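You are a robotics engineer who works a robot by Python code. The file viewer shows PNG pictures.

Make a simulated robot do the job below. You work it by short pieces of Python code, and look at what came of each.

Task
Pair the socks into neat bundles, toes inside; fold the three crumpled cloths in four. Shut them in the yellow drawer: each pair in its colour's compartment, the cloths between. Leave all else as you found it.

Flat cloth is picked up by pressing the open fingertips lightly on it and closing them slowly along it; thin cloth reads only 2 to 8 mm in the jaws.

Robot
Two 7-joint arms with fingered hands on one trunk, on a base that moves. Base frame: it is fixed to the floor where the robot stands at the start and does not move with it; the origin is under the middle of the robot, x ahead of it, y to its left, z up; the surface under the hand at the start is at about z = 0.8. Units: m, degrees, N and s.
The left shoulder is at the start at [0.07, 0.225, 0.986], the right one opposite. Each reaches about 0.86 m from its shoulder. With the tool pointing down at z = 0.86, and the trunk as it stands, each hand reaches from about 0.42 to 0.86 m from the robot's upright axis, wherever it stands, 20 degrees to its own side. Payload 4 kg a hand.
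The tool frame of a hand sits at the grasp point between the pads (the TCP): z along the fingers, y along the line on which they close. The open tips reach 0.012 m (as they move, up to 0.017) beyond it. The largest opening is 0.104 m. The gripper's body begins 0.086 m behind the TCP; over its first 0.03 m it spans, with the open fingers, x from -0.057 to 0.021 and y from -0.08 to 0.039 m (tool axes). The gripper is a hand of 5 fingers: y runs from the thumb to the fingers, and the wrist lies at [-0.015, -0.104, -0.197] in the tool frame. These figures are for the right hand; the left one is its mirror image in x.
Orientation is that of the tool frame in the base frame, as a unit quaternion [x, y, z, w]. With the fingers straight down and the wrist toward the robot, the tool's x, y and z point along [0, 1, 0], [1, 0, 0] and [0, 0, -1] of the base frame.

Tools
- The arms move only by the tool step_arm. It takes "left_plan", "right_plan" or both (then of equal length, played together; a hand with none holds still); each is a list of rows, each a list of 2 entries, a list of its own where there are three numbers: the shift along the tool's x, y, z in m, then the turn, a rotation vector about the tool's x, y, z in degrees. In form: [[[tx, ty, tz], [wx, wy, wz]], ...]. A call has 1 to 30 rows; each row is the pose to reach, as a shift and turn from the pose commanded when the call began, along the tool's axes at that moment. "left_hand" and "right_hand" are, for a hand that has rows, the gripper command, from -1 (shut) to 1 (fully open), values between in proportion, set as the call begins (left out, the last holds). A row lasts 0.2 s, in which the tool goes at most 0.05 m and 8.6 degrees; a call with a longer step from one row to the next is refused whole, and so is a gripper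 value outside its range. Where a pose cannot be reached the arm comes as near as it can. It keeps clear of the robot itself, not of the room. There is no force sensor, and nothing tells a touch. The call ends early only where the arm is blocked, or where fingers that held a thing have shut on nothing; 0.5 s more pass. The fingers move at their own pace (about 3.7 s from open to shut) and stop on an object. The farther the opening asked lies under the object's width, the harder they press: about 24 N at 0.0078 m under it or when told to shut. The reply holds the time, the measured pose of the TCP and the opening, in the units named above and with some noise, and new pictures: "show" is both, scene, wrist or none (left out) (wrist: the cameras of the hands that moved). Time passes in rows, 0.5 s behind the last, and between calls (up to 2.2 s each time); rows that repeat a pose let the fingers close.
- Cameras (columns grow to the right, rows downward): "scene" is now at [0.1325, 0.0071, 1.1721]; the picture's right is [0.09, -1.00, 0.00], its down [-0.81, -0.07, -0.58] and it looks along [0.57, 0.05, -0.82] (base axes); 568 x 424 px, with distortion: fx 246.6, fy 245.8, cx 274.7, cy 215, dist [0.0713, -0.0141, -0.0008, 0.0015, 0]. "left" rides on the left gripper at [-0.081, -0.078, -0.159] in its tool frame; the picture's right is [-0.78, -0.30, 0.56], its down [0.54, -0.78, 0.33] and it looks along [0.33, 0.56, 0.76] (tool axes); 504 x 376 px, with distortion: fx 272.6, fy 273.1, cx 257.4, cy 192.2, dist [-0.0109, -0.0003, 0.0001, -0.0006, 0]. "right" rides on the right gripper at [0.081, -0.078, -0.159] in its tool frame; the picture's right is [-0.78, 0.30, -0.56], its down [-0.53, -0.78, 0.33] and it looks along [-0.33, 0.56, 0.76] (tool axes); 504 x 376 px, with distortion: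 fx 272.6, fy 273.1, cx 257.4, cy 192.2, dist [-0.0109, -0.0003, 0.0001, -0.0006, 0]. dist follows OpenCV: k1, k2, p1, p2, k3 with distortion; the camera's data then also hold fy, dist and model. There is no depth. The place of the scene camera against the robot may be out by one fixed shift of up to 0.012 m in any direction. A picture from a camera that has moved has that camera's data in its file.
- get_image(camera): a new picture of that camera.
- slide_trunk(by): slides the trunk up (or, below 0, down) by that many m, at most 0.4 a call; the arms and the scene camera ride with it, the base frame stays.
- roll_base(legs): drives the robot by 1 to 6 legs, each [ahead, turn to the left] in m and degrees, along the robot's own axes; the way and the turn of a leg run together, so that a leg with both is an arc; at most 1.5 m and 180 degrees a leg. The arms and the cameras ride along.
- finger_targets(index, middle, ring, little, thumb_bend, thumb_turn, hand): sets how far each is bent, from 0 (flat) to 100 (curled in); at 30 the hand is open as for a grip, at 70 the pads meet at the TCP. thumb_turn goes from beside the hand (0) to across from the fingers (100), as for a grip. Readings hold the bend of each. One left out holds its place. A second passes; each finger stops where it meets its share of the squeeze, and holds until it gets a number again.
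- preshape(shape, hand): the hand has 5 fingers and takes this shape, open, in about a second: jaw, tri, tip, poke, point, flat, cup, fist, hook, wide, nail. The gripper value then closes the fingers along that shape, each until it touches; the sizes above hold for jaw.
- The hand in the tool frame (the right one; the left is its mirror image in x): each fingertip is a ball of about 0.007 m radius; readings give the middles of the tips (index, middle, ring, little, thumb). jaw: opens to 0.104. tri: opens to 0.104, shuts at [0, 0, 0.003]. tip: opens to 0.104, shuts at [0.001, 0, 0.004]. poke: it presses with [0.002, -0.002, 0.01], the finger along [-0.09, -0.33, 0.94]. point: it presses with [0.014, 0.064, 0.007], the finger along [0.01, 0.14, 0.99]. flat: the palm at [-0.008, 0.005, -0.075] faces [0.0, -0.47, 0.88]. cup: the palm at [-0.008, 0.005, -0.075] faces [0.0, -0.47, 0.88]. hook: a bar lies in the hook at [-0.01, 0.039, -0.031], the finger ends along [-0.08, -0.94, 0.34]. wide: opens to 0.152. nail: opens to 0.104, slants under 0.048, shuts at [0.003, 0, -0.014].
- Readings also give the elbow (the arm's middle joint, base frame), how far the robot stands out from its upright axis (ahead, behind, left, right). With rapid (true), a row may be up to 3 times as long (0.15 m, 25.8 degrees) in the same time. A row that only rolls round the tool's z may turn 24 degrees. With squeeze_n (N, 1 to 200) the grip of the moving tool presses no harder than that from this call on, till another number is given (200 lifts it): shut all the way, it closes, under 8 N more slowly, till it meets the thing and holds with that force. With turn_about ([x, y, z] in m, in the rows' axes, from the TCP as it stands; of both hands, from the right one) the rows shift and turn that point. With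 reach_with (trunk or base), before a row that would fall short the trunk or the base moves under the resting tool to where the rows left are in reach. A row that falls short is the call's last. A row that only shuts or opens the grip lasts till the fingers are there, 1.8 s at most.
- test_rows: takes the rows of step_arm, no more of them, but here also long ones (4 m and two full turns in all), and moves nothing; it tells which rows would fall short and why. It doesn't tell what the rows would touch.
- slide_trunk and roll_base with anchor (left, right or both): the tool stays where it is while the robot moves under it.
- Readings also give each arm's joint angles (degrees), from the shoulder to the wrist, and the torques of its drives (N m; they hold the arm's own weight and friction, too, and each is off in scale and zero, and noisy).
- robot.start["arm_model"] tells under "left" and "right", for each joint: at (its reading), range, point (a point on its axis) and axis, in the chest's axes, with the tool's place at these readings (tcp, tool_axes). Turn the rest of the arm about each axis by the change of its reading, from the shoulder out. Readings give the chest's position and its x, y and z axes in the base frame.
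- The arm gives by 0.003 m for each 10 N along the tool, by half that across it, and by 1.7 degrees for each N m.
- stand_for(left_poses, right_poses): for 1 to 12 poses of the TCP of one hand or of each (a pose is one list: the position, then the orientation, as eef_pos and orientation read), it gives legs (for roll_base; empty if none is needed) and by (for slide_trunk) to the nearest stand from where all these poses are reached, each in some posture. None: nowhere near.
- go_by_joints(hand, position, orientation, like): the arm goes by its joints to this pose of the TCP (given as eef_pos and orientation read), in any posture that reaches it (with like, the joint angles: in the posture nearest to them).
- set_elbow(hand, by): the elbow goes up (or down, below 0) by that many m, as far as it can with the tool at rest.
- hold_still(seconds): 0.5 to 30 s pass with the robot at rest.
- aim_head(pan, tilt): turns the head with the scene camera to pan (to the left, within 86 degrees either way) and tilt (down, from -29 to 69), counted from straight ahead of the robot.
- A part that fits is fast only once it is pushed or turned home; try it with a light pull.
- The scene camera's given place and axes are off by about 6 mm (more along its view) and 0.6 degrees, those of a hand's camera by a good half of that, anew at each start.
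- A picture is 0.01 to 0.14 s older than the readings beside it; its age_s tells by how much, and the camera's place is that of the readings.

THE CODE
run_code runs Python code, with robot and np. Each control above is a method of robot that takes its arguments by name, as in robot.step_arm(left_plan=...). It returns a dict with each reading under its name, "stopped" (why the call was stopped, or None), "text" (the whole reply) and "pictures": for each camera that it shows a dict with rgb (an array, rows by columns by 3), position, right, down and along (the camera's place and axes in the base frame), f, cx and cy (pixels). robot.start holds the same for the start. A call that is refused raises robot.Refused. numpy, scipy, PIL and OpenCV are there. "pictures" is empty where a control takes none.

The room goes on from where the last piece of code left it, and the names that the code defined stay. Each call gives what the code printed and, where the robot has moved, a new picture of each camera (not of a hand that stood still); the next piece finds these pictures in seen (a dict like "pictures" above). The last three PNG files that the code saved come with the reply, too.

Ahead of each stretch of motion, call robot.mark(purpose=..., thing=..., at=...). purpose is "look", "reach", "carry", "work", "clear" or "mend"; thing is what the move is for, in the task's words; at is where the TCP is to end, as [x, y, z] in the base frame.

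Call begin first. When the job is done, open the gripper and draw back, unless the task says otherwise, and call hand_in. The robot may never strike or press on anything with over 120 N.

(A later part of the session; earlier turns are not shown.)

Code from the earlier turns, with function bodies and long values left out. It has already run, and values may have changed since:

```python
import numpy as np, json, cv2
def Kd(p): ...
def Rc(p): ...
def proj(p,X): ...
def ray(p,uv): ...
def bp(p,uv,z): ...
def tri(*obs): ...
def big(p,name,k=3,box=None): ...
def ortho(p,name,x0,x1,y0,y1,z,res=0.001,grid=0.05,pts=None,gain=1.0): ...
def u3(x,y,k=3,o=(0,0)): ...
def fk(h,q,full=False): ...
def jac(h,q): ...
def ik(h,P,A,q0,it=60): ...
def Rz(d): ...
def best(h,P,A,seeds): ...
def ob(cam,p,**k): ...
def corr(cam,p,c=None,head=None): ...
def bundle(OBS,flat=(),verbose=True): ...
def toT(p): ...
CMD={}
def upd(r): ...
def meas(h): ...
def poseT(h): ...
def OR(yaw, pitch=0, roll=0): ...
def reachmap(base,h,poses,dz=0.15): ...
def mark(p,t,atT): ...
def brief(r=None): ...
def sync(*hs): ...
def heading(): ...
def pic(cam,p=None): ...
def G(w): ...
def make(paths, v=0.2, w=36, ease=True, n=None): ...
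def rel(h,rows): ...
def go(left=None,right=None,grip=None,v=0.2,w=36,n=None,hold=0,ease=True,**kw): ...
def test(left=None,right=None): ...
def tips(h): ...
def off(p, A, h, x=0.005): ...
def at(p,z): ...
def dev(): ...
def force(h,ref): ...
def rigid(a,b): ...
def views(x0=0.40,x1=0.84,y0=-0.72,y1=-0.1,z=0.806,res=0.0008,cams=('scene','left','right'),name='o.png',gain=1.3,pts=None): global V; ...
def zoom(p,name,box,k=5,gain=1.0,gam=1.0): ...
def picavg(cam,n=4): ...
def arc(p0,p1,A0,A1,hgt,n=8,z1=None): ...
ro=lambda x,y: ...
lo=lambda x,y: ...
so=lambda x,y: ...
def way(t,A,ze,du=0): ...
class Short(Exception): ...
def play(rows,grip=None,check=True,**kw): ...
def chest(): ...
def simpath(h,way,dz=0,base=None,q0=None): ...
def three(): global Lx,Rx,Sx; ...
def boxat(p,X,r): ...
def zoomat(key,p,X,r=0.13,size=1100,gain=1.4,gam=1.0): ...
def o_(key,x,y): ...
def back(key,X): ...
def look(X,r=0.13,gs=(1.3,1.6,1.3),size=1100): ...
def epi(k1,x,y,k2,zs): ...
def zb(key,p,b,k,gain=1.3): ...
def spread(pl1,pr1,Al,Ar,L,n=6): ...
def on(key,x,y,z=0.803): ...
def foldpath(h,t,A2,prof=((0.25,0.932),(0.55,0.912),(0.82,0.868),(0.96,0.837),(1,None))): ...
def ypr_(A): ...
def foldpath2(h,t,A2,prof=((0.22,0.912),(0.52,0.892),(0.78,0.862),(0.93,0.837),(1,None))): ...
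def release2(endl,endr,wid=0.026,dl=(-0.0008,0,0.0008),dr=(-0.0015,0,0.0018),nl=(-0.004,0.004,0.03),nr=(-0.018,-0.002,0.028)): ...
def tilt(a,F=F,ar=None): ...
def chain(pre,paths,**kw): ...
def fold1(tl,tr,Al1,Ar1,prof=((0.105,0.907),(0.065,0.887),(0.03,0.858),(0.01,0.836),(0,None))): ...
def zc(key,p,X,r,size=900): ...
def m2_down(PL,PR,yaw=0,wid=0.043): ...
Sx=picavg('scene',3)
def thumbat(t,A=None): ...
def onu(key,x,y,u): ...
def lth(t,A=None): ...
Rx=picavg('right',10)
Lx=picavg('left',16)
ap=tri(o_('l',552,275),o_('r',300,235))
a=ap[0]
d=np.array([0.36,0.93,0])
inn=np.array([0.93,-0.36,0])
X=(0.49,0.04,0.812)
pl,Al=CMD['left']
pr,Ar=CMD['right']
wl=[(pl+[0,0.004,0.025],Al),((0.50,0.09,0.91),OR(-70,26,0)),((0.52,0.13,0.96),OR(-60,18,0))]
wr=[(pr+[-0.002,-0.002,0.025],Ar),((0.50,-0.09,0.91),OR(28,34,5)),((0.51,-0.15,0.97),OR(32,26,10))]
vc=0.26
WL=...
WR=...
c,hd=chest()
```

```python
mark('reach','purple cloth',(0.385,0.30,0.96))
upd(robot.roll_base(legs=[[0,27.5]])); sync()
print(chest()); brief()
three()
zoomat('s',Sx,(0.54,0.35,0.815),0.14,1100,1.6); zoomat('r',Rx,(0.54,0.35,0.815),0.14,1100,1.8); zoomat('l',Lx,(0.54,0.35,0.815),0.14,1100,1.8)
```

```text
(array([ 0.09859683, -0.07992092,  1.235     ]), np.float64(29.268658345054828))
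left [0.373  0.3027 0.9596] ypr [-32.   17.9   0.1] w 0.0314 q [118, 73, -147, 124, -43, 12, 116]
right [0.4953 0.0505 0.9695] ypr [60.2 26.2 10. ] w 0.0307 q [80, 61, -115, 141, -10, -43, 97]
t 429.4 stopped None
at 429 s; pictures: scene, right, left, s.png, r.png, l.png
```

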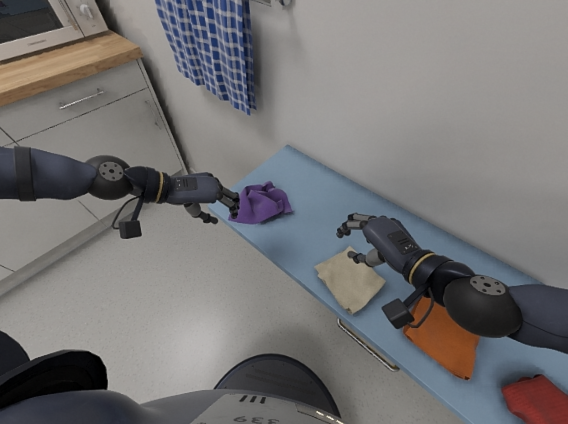

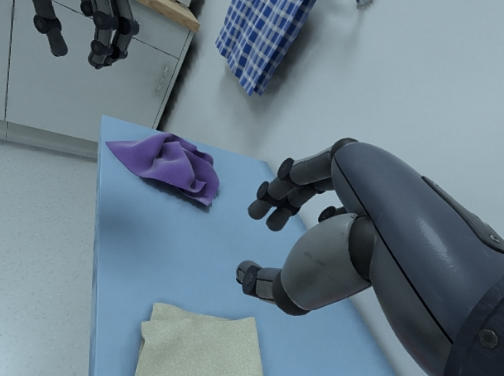

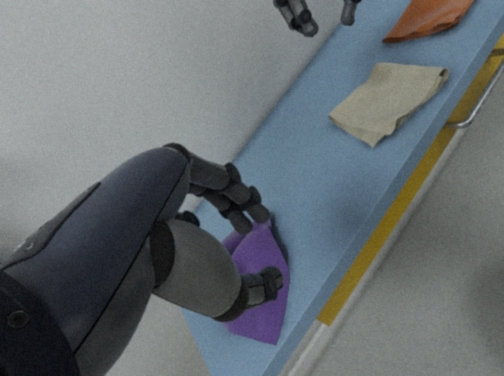

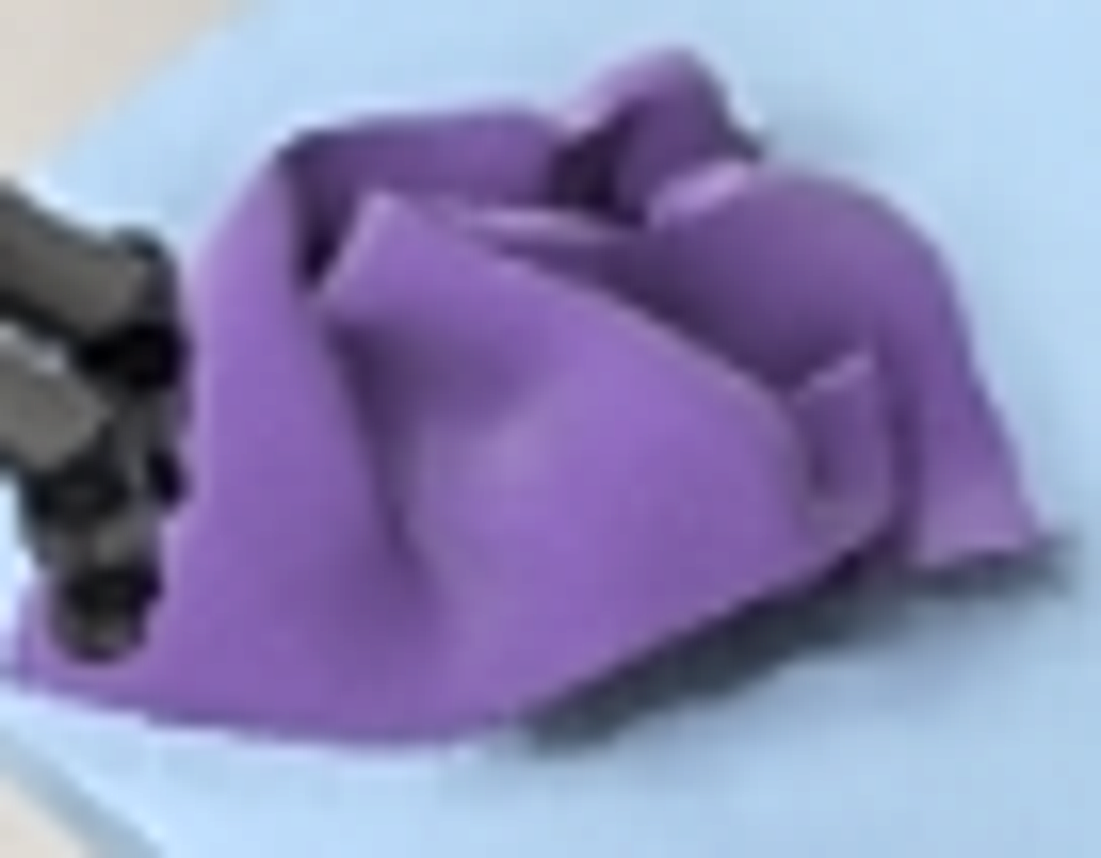

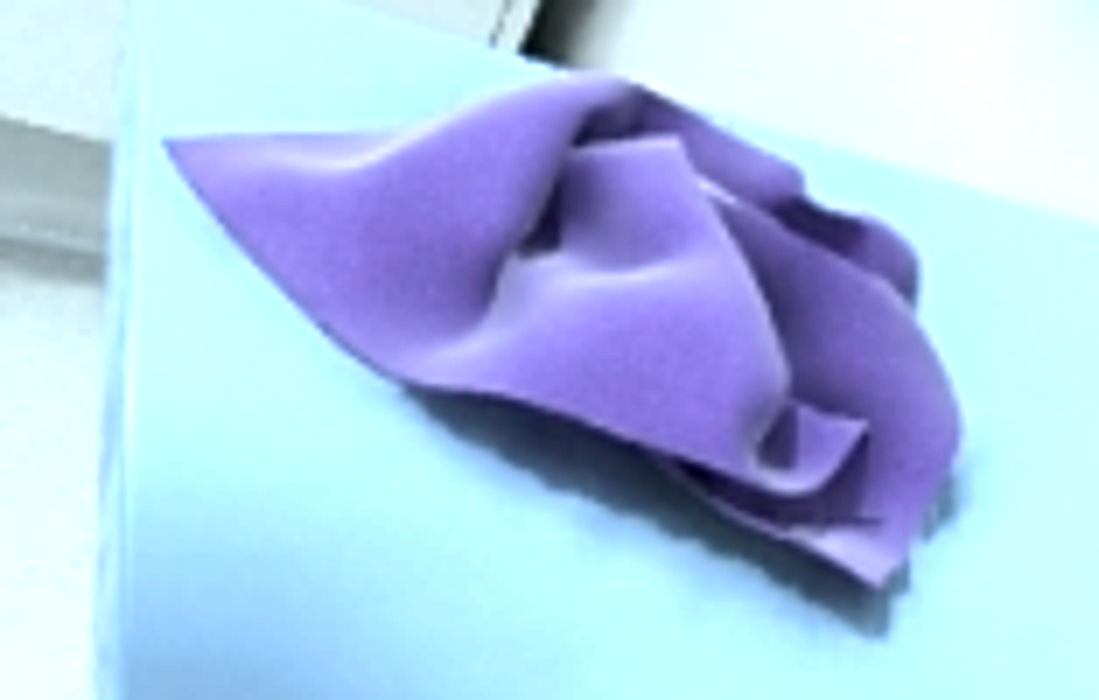

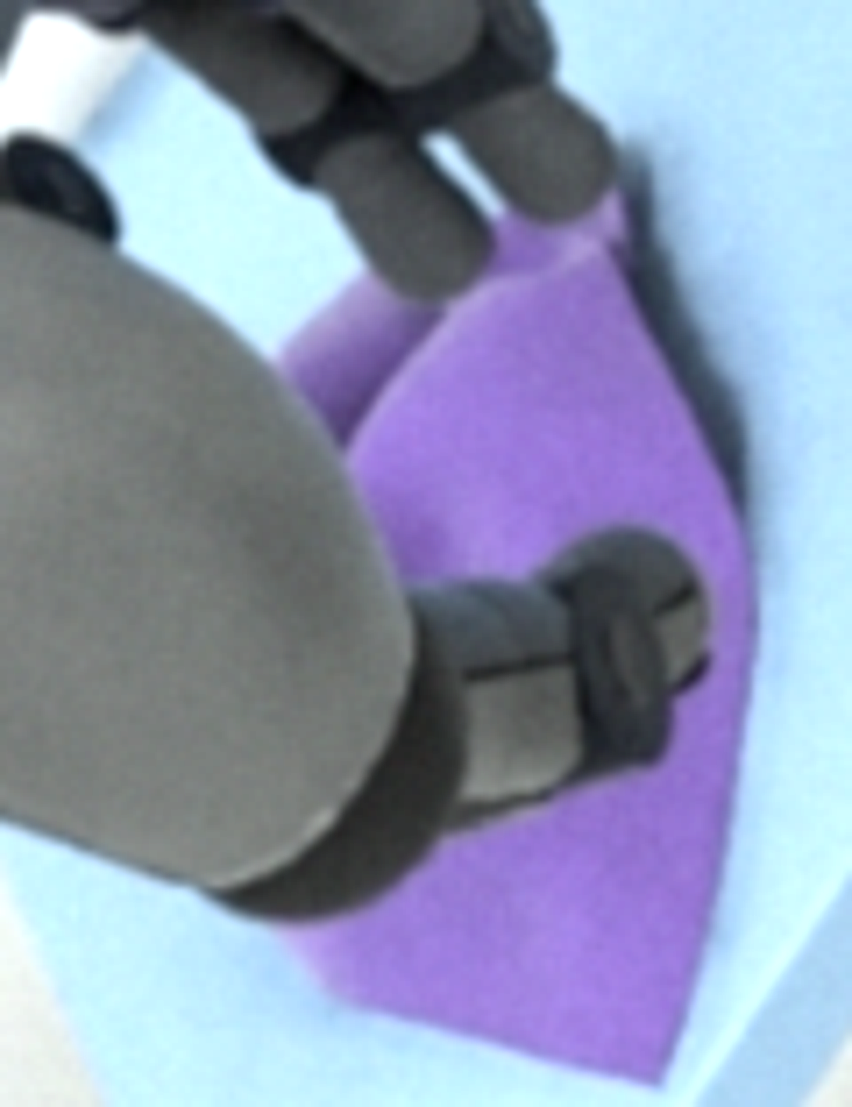

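```python
print('A',tri(o_('l',660,1085),o_('r',165,142)))
print('B',tri(o_('s',868,357),o_('r',866,422)))
print('C',tri(o_('s',1040,540),o_('r',882,585)))
print('D',tri(o_('s',378,198),o_('r',678,140)))
print('bend',tri(o_('s',480,740),o_('r',400,382),o_('l',750,540)))
print('curl',tri(o_('s',888,525),o_('r',820,490)))
print('notch',tri(o_('s',792,400),o_('r',790,402)))
for pt in[(345,1000),(500,1042),(715,900)]: print(on('l',*pt,0.802).round(4))
print('edge',on('l',700,1100,0.801).round(4),on('l',850,880,0.801).round(4),on('r',128,300,0.801).round(4),on('r',125,600,0.801).round(4))
zc('r',Rx,(0.565,0.30,0.825),0.06); zc('s',Sx,(0.565,0.30,0.825),0.06)
```

```text
A (array([0.4314, 0.3884, 0.7999]), [0.0015, 0.0015])
B (array([0.5897, 0.3106, 0.8173]), [0.0007, 0.0007])
C (array([0.5859, 0.2623, 0.8058]), [0.0018, 0.0018])
D (array([0.5496, 0.4026, 0.8296]), [0.0017, 0.0017])
bend (array([0.4795, 0.3102, 0.8038]), [0.0014, 0.0006, 0.0016])
curl (array([0.5675, 0.2828, 0.8141]), [0.0046, 0.0046])
notch (array([0.5716, 0.3153, 0.8157]), [0.0004, 0.0004])
[0.4955 0.4241 0.802 ]
[0.4598 0.4045 0.802 ]
[0.4398 0.36   0.802 ]
edge [0.4211 0.3837 0.801 ] [0.4212 0.3419 0.801 ] [0.4258 0.325  0.801 ] [0.4271 0.2353 0.801 ]
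at 429 s; pictures: r.png, s.png
```

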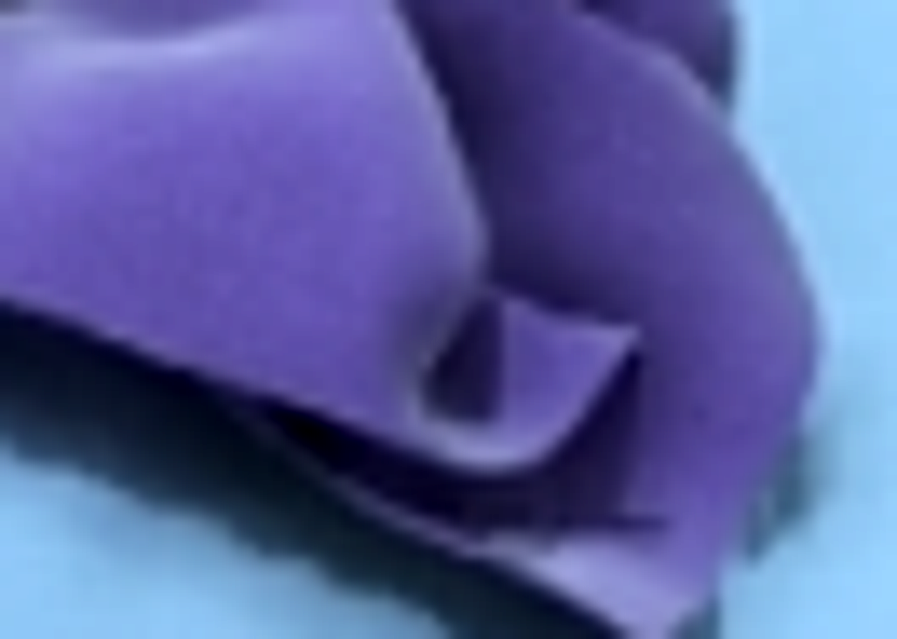

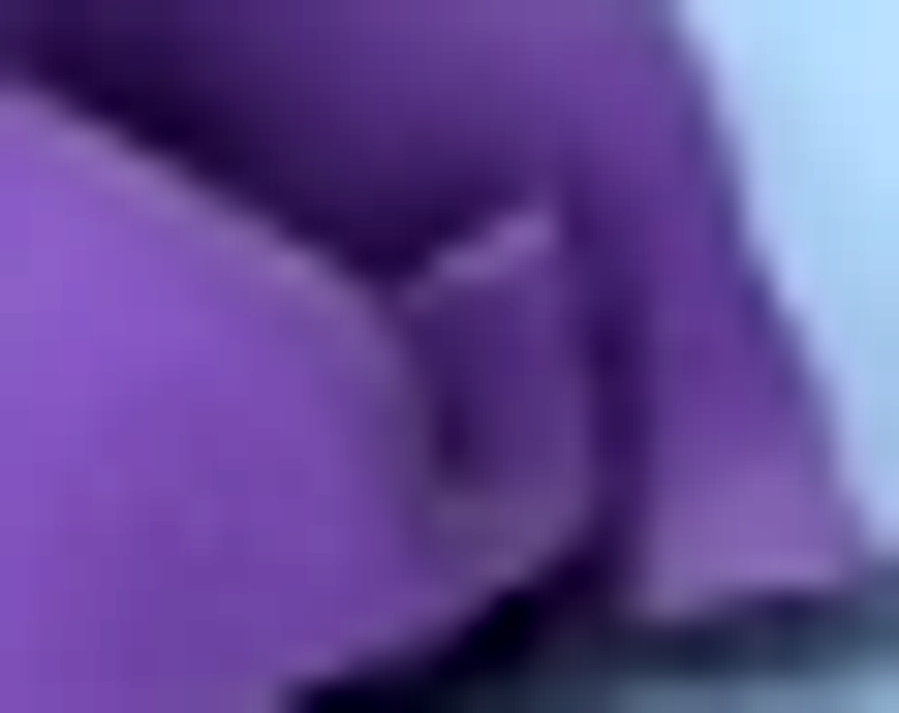

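```python
def fing(t,A,w):  # TCP pose for which the index/middle tips' middle is at t
    return (np.array(t,float)-A@np.array([0,w/2+0.0065,0.004]),A)
w=0.045
A1=OR(0,35,0); A2=OR(0,54,0)
wl=[fing((0.435,0.365,0.885),OR(-12,28,0),w),fing((0.453,0.381,0.828),A1,w),fing((0.454,0.381,0.8087),A1,w)]
wd=[fing((0.44,0.381,0.8087),OR(0,43,0),w),fing((0.425,0.381,0.8087),A2,w)]
test(left=wl+wd)
for p,A in wl+wd: print(p.round(4),(p+A@[0,-w/2-0.0075,0.003]).round(4))
zoomat('l',Lx,(0.43,0.33,0.76),0.12,900,1.5)
```

```text
every row is in reach
left fingertips at the last pose, as now bent (base frame): [[0.318, 0.464, 0.803], [0.314, 0.48, 0.803], [0.247, 0.481, 0.815], [0.238, 0.49, 0.818], [0.289, 0.466, 0.768]]
[0.4081 0.3707 0.8749] [0.3836 0.3759 0.8582]
[0.427  0.381  0.8146] [0.4041 0.381  0.795 ]
[0.428  0.381  0.7953] [0.4051 0.381  0.7757]
[0.4161 0.381  0.7918] [0.3962 0.381  0.7692]
[0.4047 0.381  0.7876] [0.3895 0.381  0.7616]
at 429 s; pictures: scene, l.png
```

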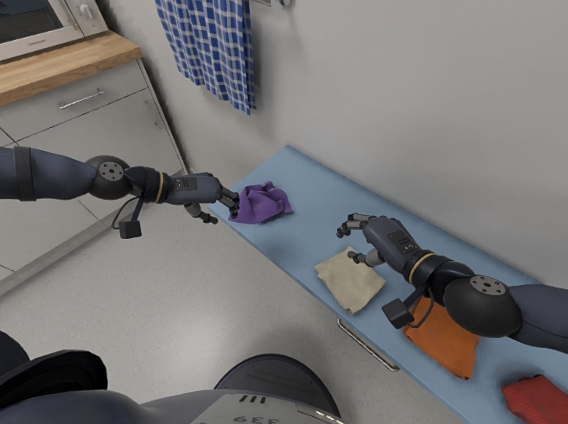

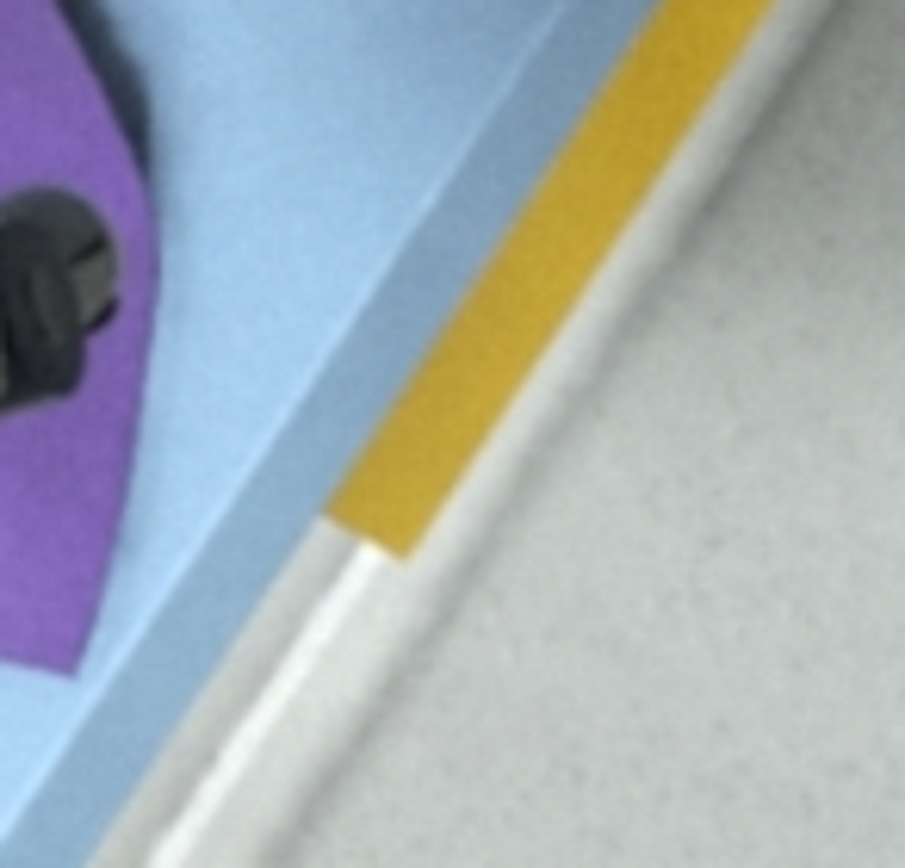

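```python
mark('reach','purple cloth',wd[-1][0])
r1=make({'left':wl},0.2,36,True,None)
rows=chain(r1,{'left':wd},v=0.05,w=30)
print(len(rows['left']))
play(rows,{'left':w})
brief(); print(tips('left').round(4))
three(); X=(0.42,0.385,0.795)
zoomat('l',Lx,X,0.06,900,1.5); zoomat('r',Rx,X,0.07,900,1.7); zoomat('s',Sx,X,0.08,900,1.5)
```

```text
12
left [0.4051 0.382  0.7882] ypr [ 0.5 53.8 -0.3] w 0.0445 q [-13, 30, -8, 85, -22, 33, 46]
right [0.495  0.0508 0.9696] ypr [60.2 26.2 10. ] w 0.0307 q [80, 61, -115, 141, -10, -43, 97]
t 433.3 stopped None
[[0.4253 0.3742 0.8094]
 [0.4256 0.39   0.8092]
 [0.3573 0.4073 0.8151]
 [0.3502 0.4173 0.8167]
 [0.3893 0.3826 0.7621]]
at 433 s; pictures: scene, left, l.png, r.png, s.png
```

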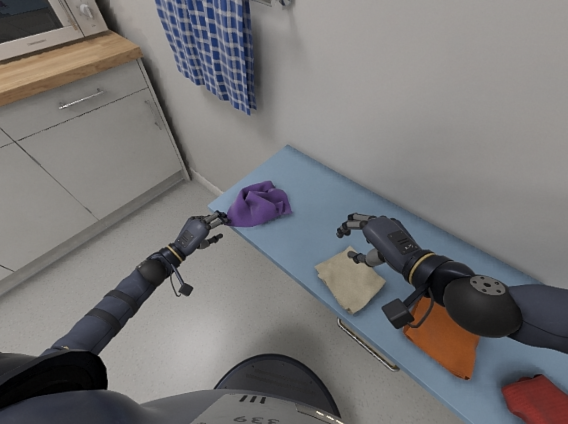

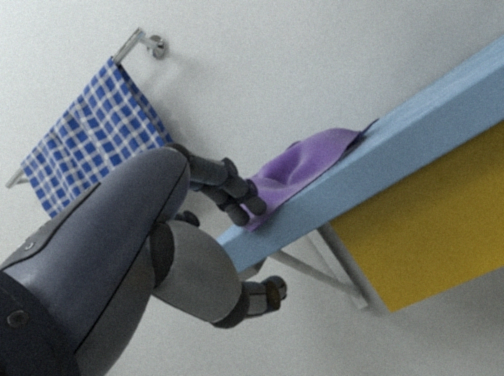

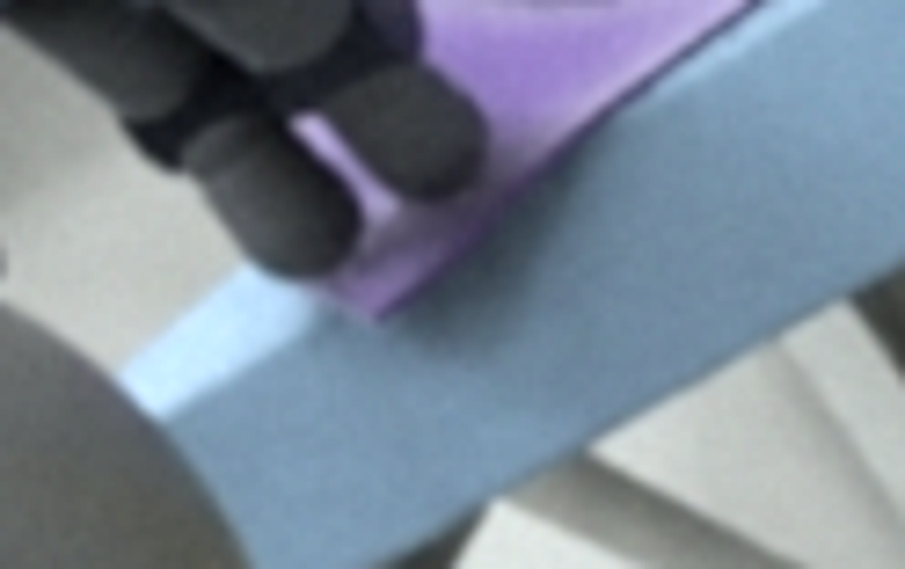

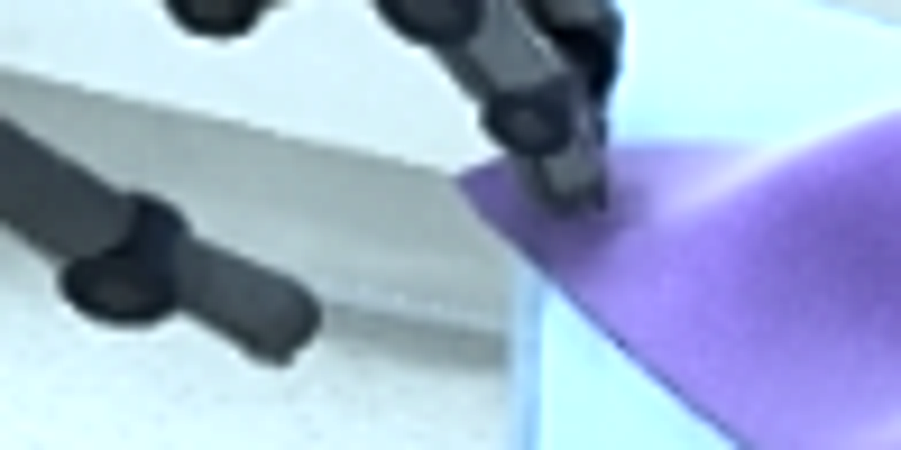

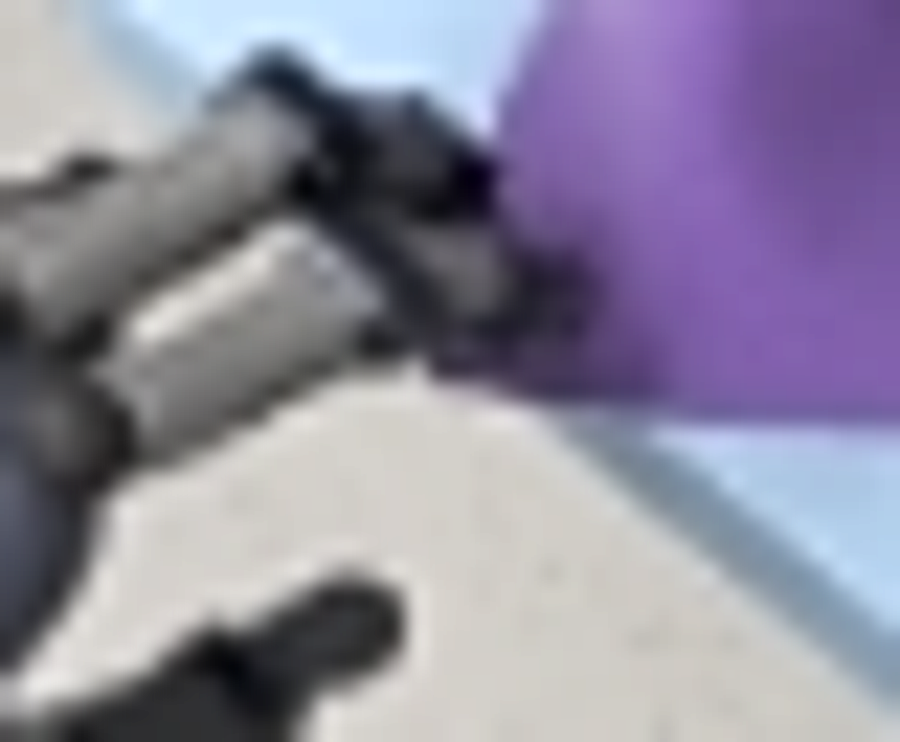

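```python
print('tip',tri(o_('l',378,322),o_('r',456,180)))
print('edge top',tri(o_('l',640,95),o_('r',545,285)))
print(on('r',540,400,0.801).round(4),on('r',540,320,0.801).round(4))
def onu_(key,x,y,u): return onu(key,x,y,u).round(4)
print(onu_('l',170,415,0.426),onu_('l',820,10,0.426),onu_('l',600,440,0.426))
print('drawer corner ray',[onu_('l',850,300,u) for u in (0.43,0.45)])
```

```text
tip (array([0.4125, 0.3854, 0.798 ]), [0.0004, 0.0004])
edge top (array([0.4262, 0.3535, 0.8019]), [0.0007, 0.0007])
[0.4263 0.324  0.801 ] [0.4259 0.3458 0.801 ]
[0.426  0.4194 0.7998] [0.426  0.333  0.7988] [0.426 0.378 0.773]
drawer corner ray [array([0.43  , 0.348 , 0.7716]), array([0.45  , 0.3529, 0.7668])]
at 433 s; pictures: none, as the robot has not moved
```

```python
wl=[fing((0.433,0.381,0.8135),A2,w),fing((0.4405,0.381,0.8125),A2,w),fing((0.4405,0.381,0.8075),A2,w),fing((0.4255,0.381,0.8075),A2,w)]
go(left=wl,v=0.04)
brief(); print(tips('left').round(4))
three(); X=(0.42,0.385,0.795)
zoomat('l',Lx,X,0.06,900,1.5); zoomat('r',Rx,X,0.07,900,1.7)
```

```text
left [0.4049 0.3817 0.7871] ypr [ 0.5 53.8 -0.3] w 0.0448 q [-13, 30, -8, 84, -22, 33, 46]
right [0.4951 0.0508 0.9696] ypr [60.2 26.2 10. ] w 0.0307 q [80, 61, -115, 141, -10, -43, 97]
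t 435.1 stopped None
[[0.4256 0.3737 0.809 ]
 [0.4258 0.39   0.8091]
 [0.3571 0.407  0.814 ]
 [0.35   0.4171 0.8156]
 [0.3892 0.3823 0.761 ]]
at 435 s; pictures: scene, l.png, r.png
```

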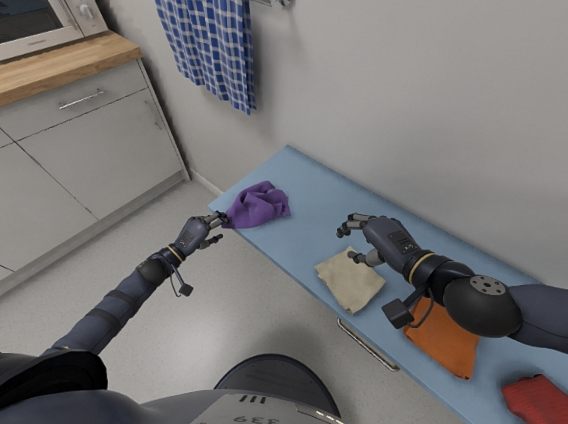

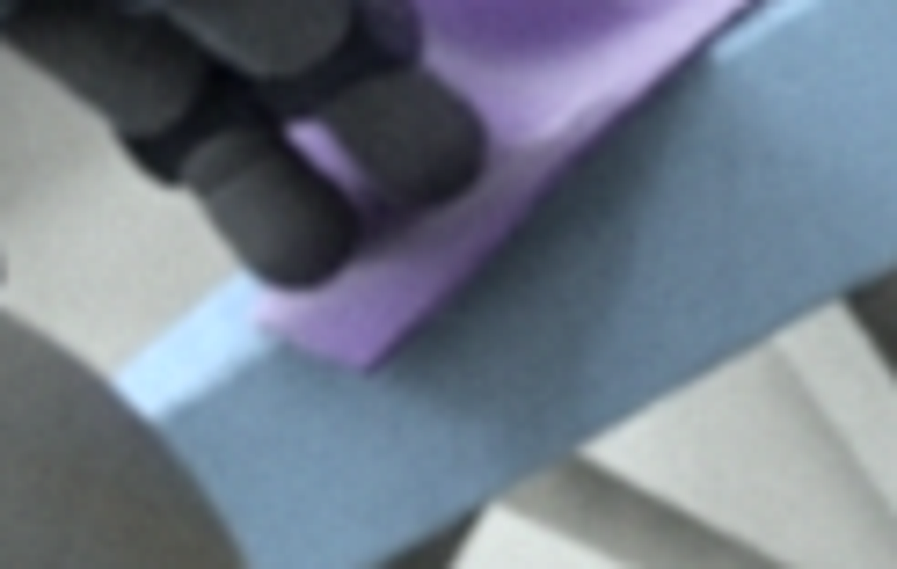

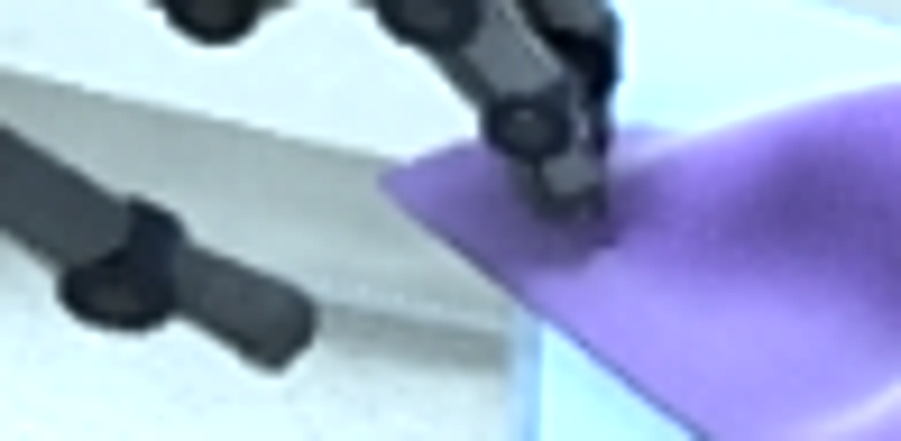

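```python
pre=[]
for k in range(1,11):
    wk=max(0,0.045-0.0056*(k+0.7)); f=min(1,k/6)
    pre.append(fing((0.4255-0.005*f,0.3815,0.8085+0.0025*f),A2,wk))
p1=pre[-1][0]
paths={'left':[(p1+[0.004,-0.002,0.04],OR(0,48,0)),((0.455,0.355,0.97),OR(-6,30,-5)),((0.505,0.31,1.13),OR(-15,10,-10))]}
rows=chain({'left':pre},paths,v=0.17,w=30)
print(len(rows['left']))
mark('work','purple cloth',paths['left'][-1][0])
play(rows,{'left':0.0},squeeze_n=10)
brief()
for i in range(6): pic('scene')
three(); X=(0.51,0.30,0.96)
zoomat('l',Lx,X,0.16,900,1.5); zoomat('r',Rx,(0.51,0.30,0.92),0.16,1000,1.7); zoomat('s',Sx,X,0.18,1000,1.5)
```

```text
22
left [0.5051 0.3106 1.1308] ypr [-15.1   9.9  -9.9] w 0.0 q [113, 56, -108, 105, 112, -40, 1]
right [0.4949 0.0509 0.9696] ypr [60.2 26.1  9.8] w 0.0307 q [80, 61, -115, 141, -10, -43, 97]
t 440.5 stopped None
at 444 s; pictures: scene, left, l.png, r.png, s.png
```

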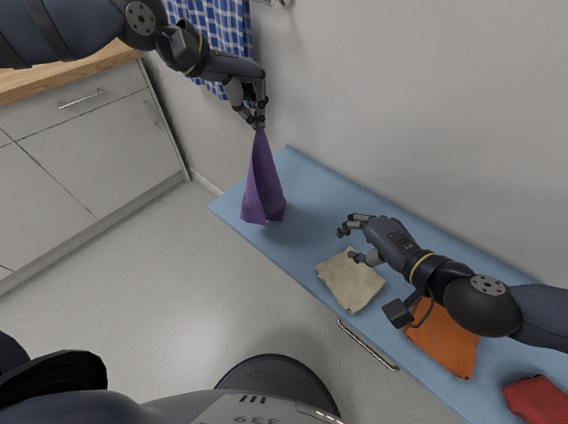

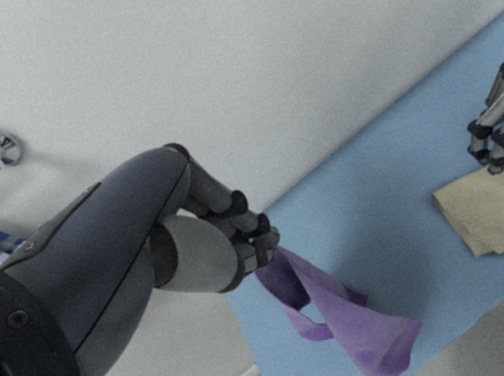

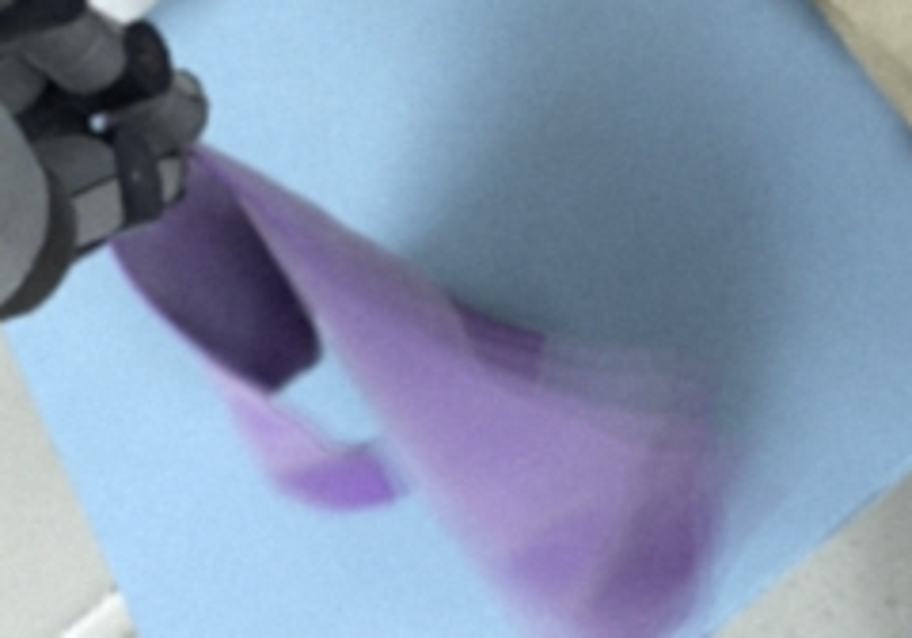

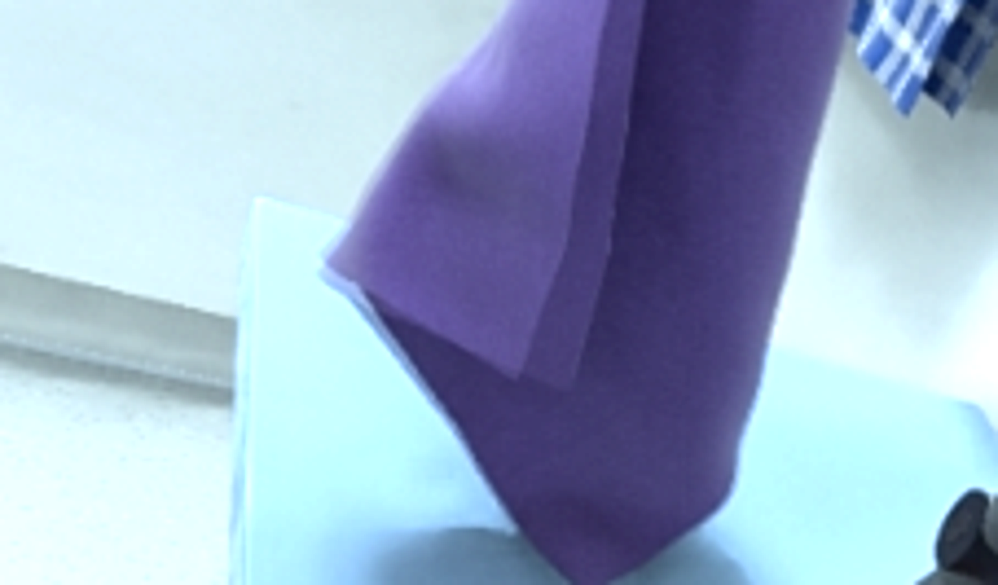

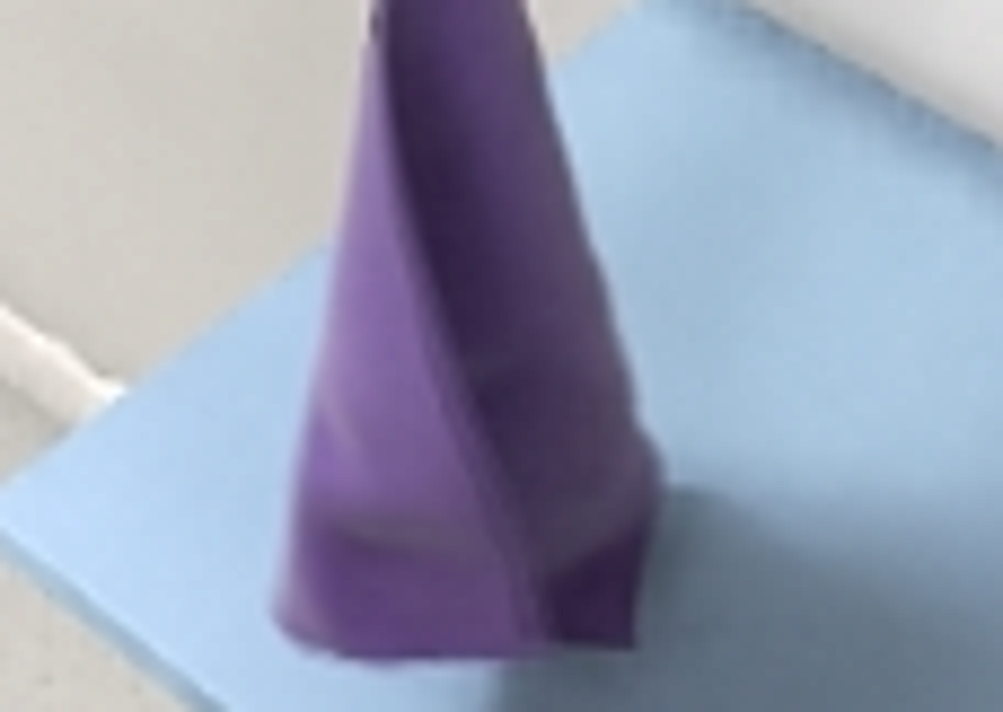

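```python
for i in range(10): pic('scene')
three(); X=(0.51,0.30,0.96)
zoomat('l',Lx,X,0.16,900,1.5); zoomat('r',Rx,(0.51,0.30,0.92),0.16,1000,1.7); zoomat('s',Sx,X,0.18,1000,1.5)
```

```text
at 445 s; pictures: l.png, r.png, s.png
```

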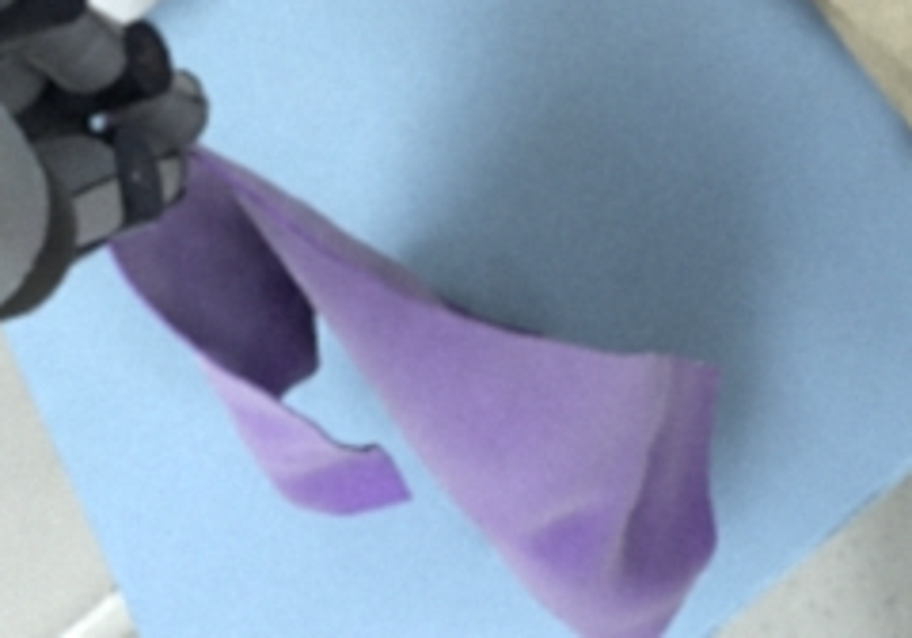

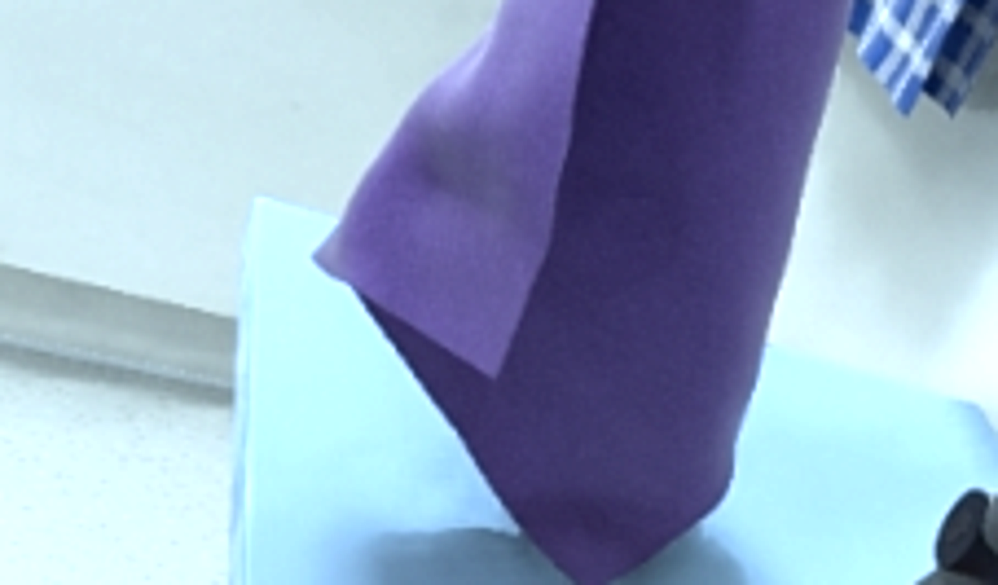

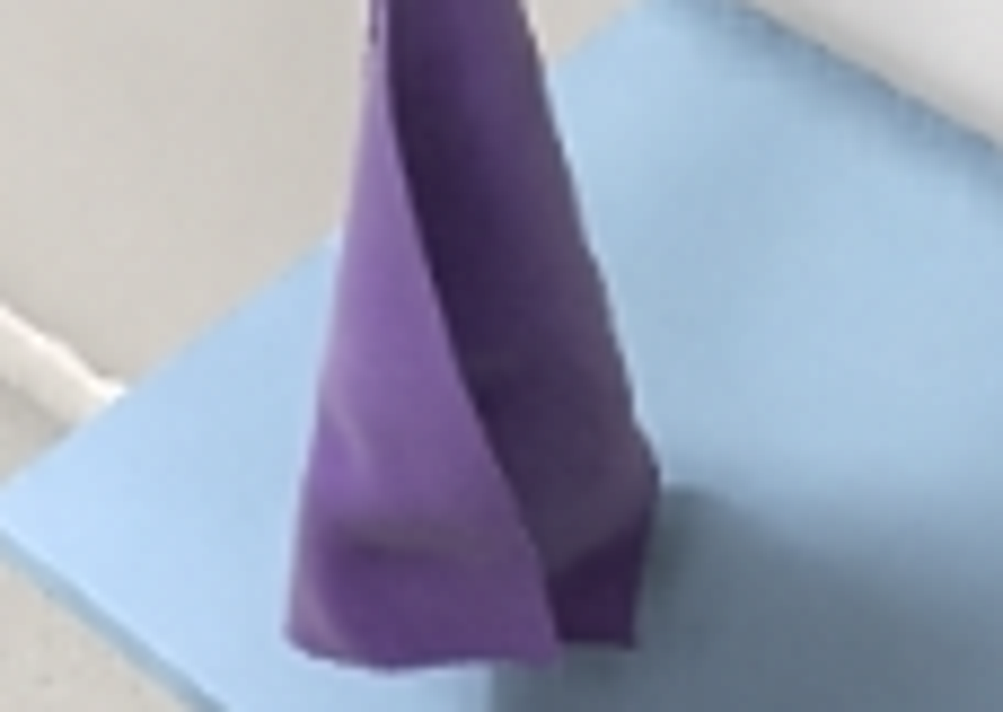

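```python
B=tri(o_('l',718,367),o_('r',495,378),o_('s',558,660)); print('B',B)
print('edge kink',tri(o_('l',665,355),o_('r',550,240)))
print('flap fold',tri(o_('r',315,258),o_('s',290,635)))
print('low tip',tri(o_('s',633,645),o_('r',580,592)))
for pt in[(430,335),(360,290)]:
    print(pt); epi('r',*pt,'ls',[0.89,0.90,0.91,0.92,0.93])
for pt in[(570,130),(595,10)]:
    print(pt); epi('r',*pt,'ls',[0.94,0.96,0.98,1.0])
print('other corner', end=' '); epi('l',410,497,'rs',[0.88,0.90,0.92])
```

```text
B (array([0.4654, 0.232 , 0.9025]), [0.0014, 0.0019, 0.0025])
edge kink (array([0.4694, 0.2442, 0.9395]), [0.0014, 0.0014])
flap fold (array([0.4299, 0.3132, 0.8757]), [0.0003, 0.0003])
low tip (array([0.5365, 0.265 , 0.7975]), [0.0016, 0.0016])
(430, 335)
[0.456 0.263 0.89 ] [('l', [664.0, 467.0]), ('s', [466.0, 647.0])]
[0.452 0.247 0.9  ] [('l', [711.0, 440.0]), ('s', [495.0, 667.0])]
[0.448 0.232 0.91 ] [('l', [762.0, 411.0]), ('s', [526.0, 687.0])]
[0.444 0.216 0.92 ] [('l', [816.0, 380.0]), ('s', [558.0, 709.0])]
[0.44 0.2  0.93] [('l', [874.0, 347.0]), ('s', [592.0, 732.0])]
(360, 290)
[0.438 0.278 0.89 ] [('l', [675.0, 551.0]), ('s', [388.0, 659.0])]
[0.435 0.261 0.9  ] [('l', [724.0, 521.0]), ('s', [419.0, 678.0])]
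[0.431 0.245 0.91 ] [('l', [776.0, 489.0]), ('s', [452.0, 698.0])]
[0.428 0.228 0.92 ] [('l', [832.0, 455.0]), ('s', [487.0, 720.0])]
[0.425 0.212 0.93 ] [('l', [891.0, 419.0]), ('s', [524.0, 742.0])]
(570, 130)
[0.488 0.32  0.94 ] [('l', [419.0, 457.0]), ('s', [393.0, 379.0])]
[0.473 0.27  0.96 ] [('l', [574.0, 379.0]), ('s', [481.0, 454.0])]
[0.458 0.22  0.98 ] [('l', [757.0, 285.0]), ('s', [582.0, 540.0])]
[0.443 0.17  1.   ] [('l', [977.0, 171.0]), ('s', [699.0, 641.0])]
(595, 10)
[0.518 0.446 0.94 ] [('l', [60.0, 619.0]), ('s', [175.0, 126.0])]
[0.499 0.379 0.96 ] [('l', [224.0, 537.0]), ('s', [271.0, 214.0])]
[0.48  0.312 0.98 ] [('l', [423.0, 438.0]), ('s', [383.0, 315.0])]
[0.46  0.245 1.   ] [('l', [665.0, 316.0]), ('s', [515.0, 434.0])]
other corner [0.497 0.336 0.88 ] [('r', [529.0, 269.0]), ('s', [389.0, 459.0])]
[0.492 0.334 0.9  ] [('r', [534.0, 219.0]), ('s', [378.0, 433.0])]
[0.486 0.331 0.92 ] [('r', [539.0, 166.0]), ('s', [367.0, 406.0])]
at 445 s; pictures: none, as the robot has not moved
```

```python
AG=OR(38,0,58); g=np.array([0.4580,0.2457,0.9134]); Pg=g-AG[:,2]*0.0035
wr=[(Pg-AG[:,2]*0.10+[0,0,0.0],OR(46,10,42)),(Pg-AG[:,2]*0.04,AG),(Pg,AG)]
print([p.round(3) for p,A in wr])
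mark('reach','purple cloth',Pg)
go(right=wr,grip={'right':0.04},v=0.14)
brief(); print(tips('right').round(4))
three(); X=g
zoomat('l',Lx,X,0.07,900,1.5); zoomat('r',Rx,X,0.06,900,1.8); zoomat('s',Sx,X,0.08,900,1.5)
```

```text
[array([0.512, 0.177, 0.968]), array([0.481, 0.217, 0.936]), array([0.46 , 0.243, 0.915])]
left [0.5055 0.3107 1.1304] ypr [-15.1   9.9  -9.9] w 0.0 q [113, 56, -108, 105, 112, -40, 1]
right [0.4598 0.2441 0.9157] ypr [37.9 -0.1 58.1] w 0.039 q [57, 31, -93, 105, 6, -24, 127]
t 447.9 stopped None
[[0.4761 0.2666 0.9214]
 [0.4818 0.2595 0.9059]
 [0.4915 0.192  0.9236]
 [0.4978 0.1822 0.9168]
 [0.4368 0.2284 0.9147]]
at 448 s; pictures: scene, right, l.png, r.png, s.png
```

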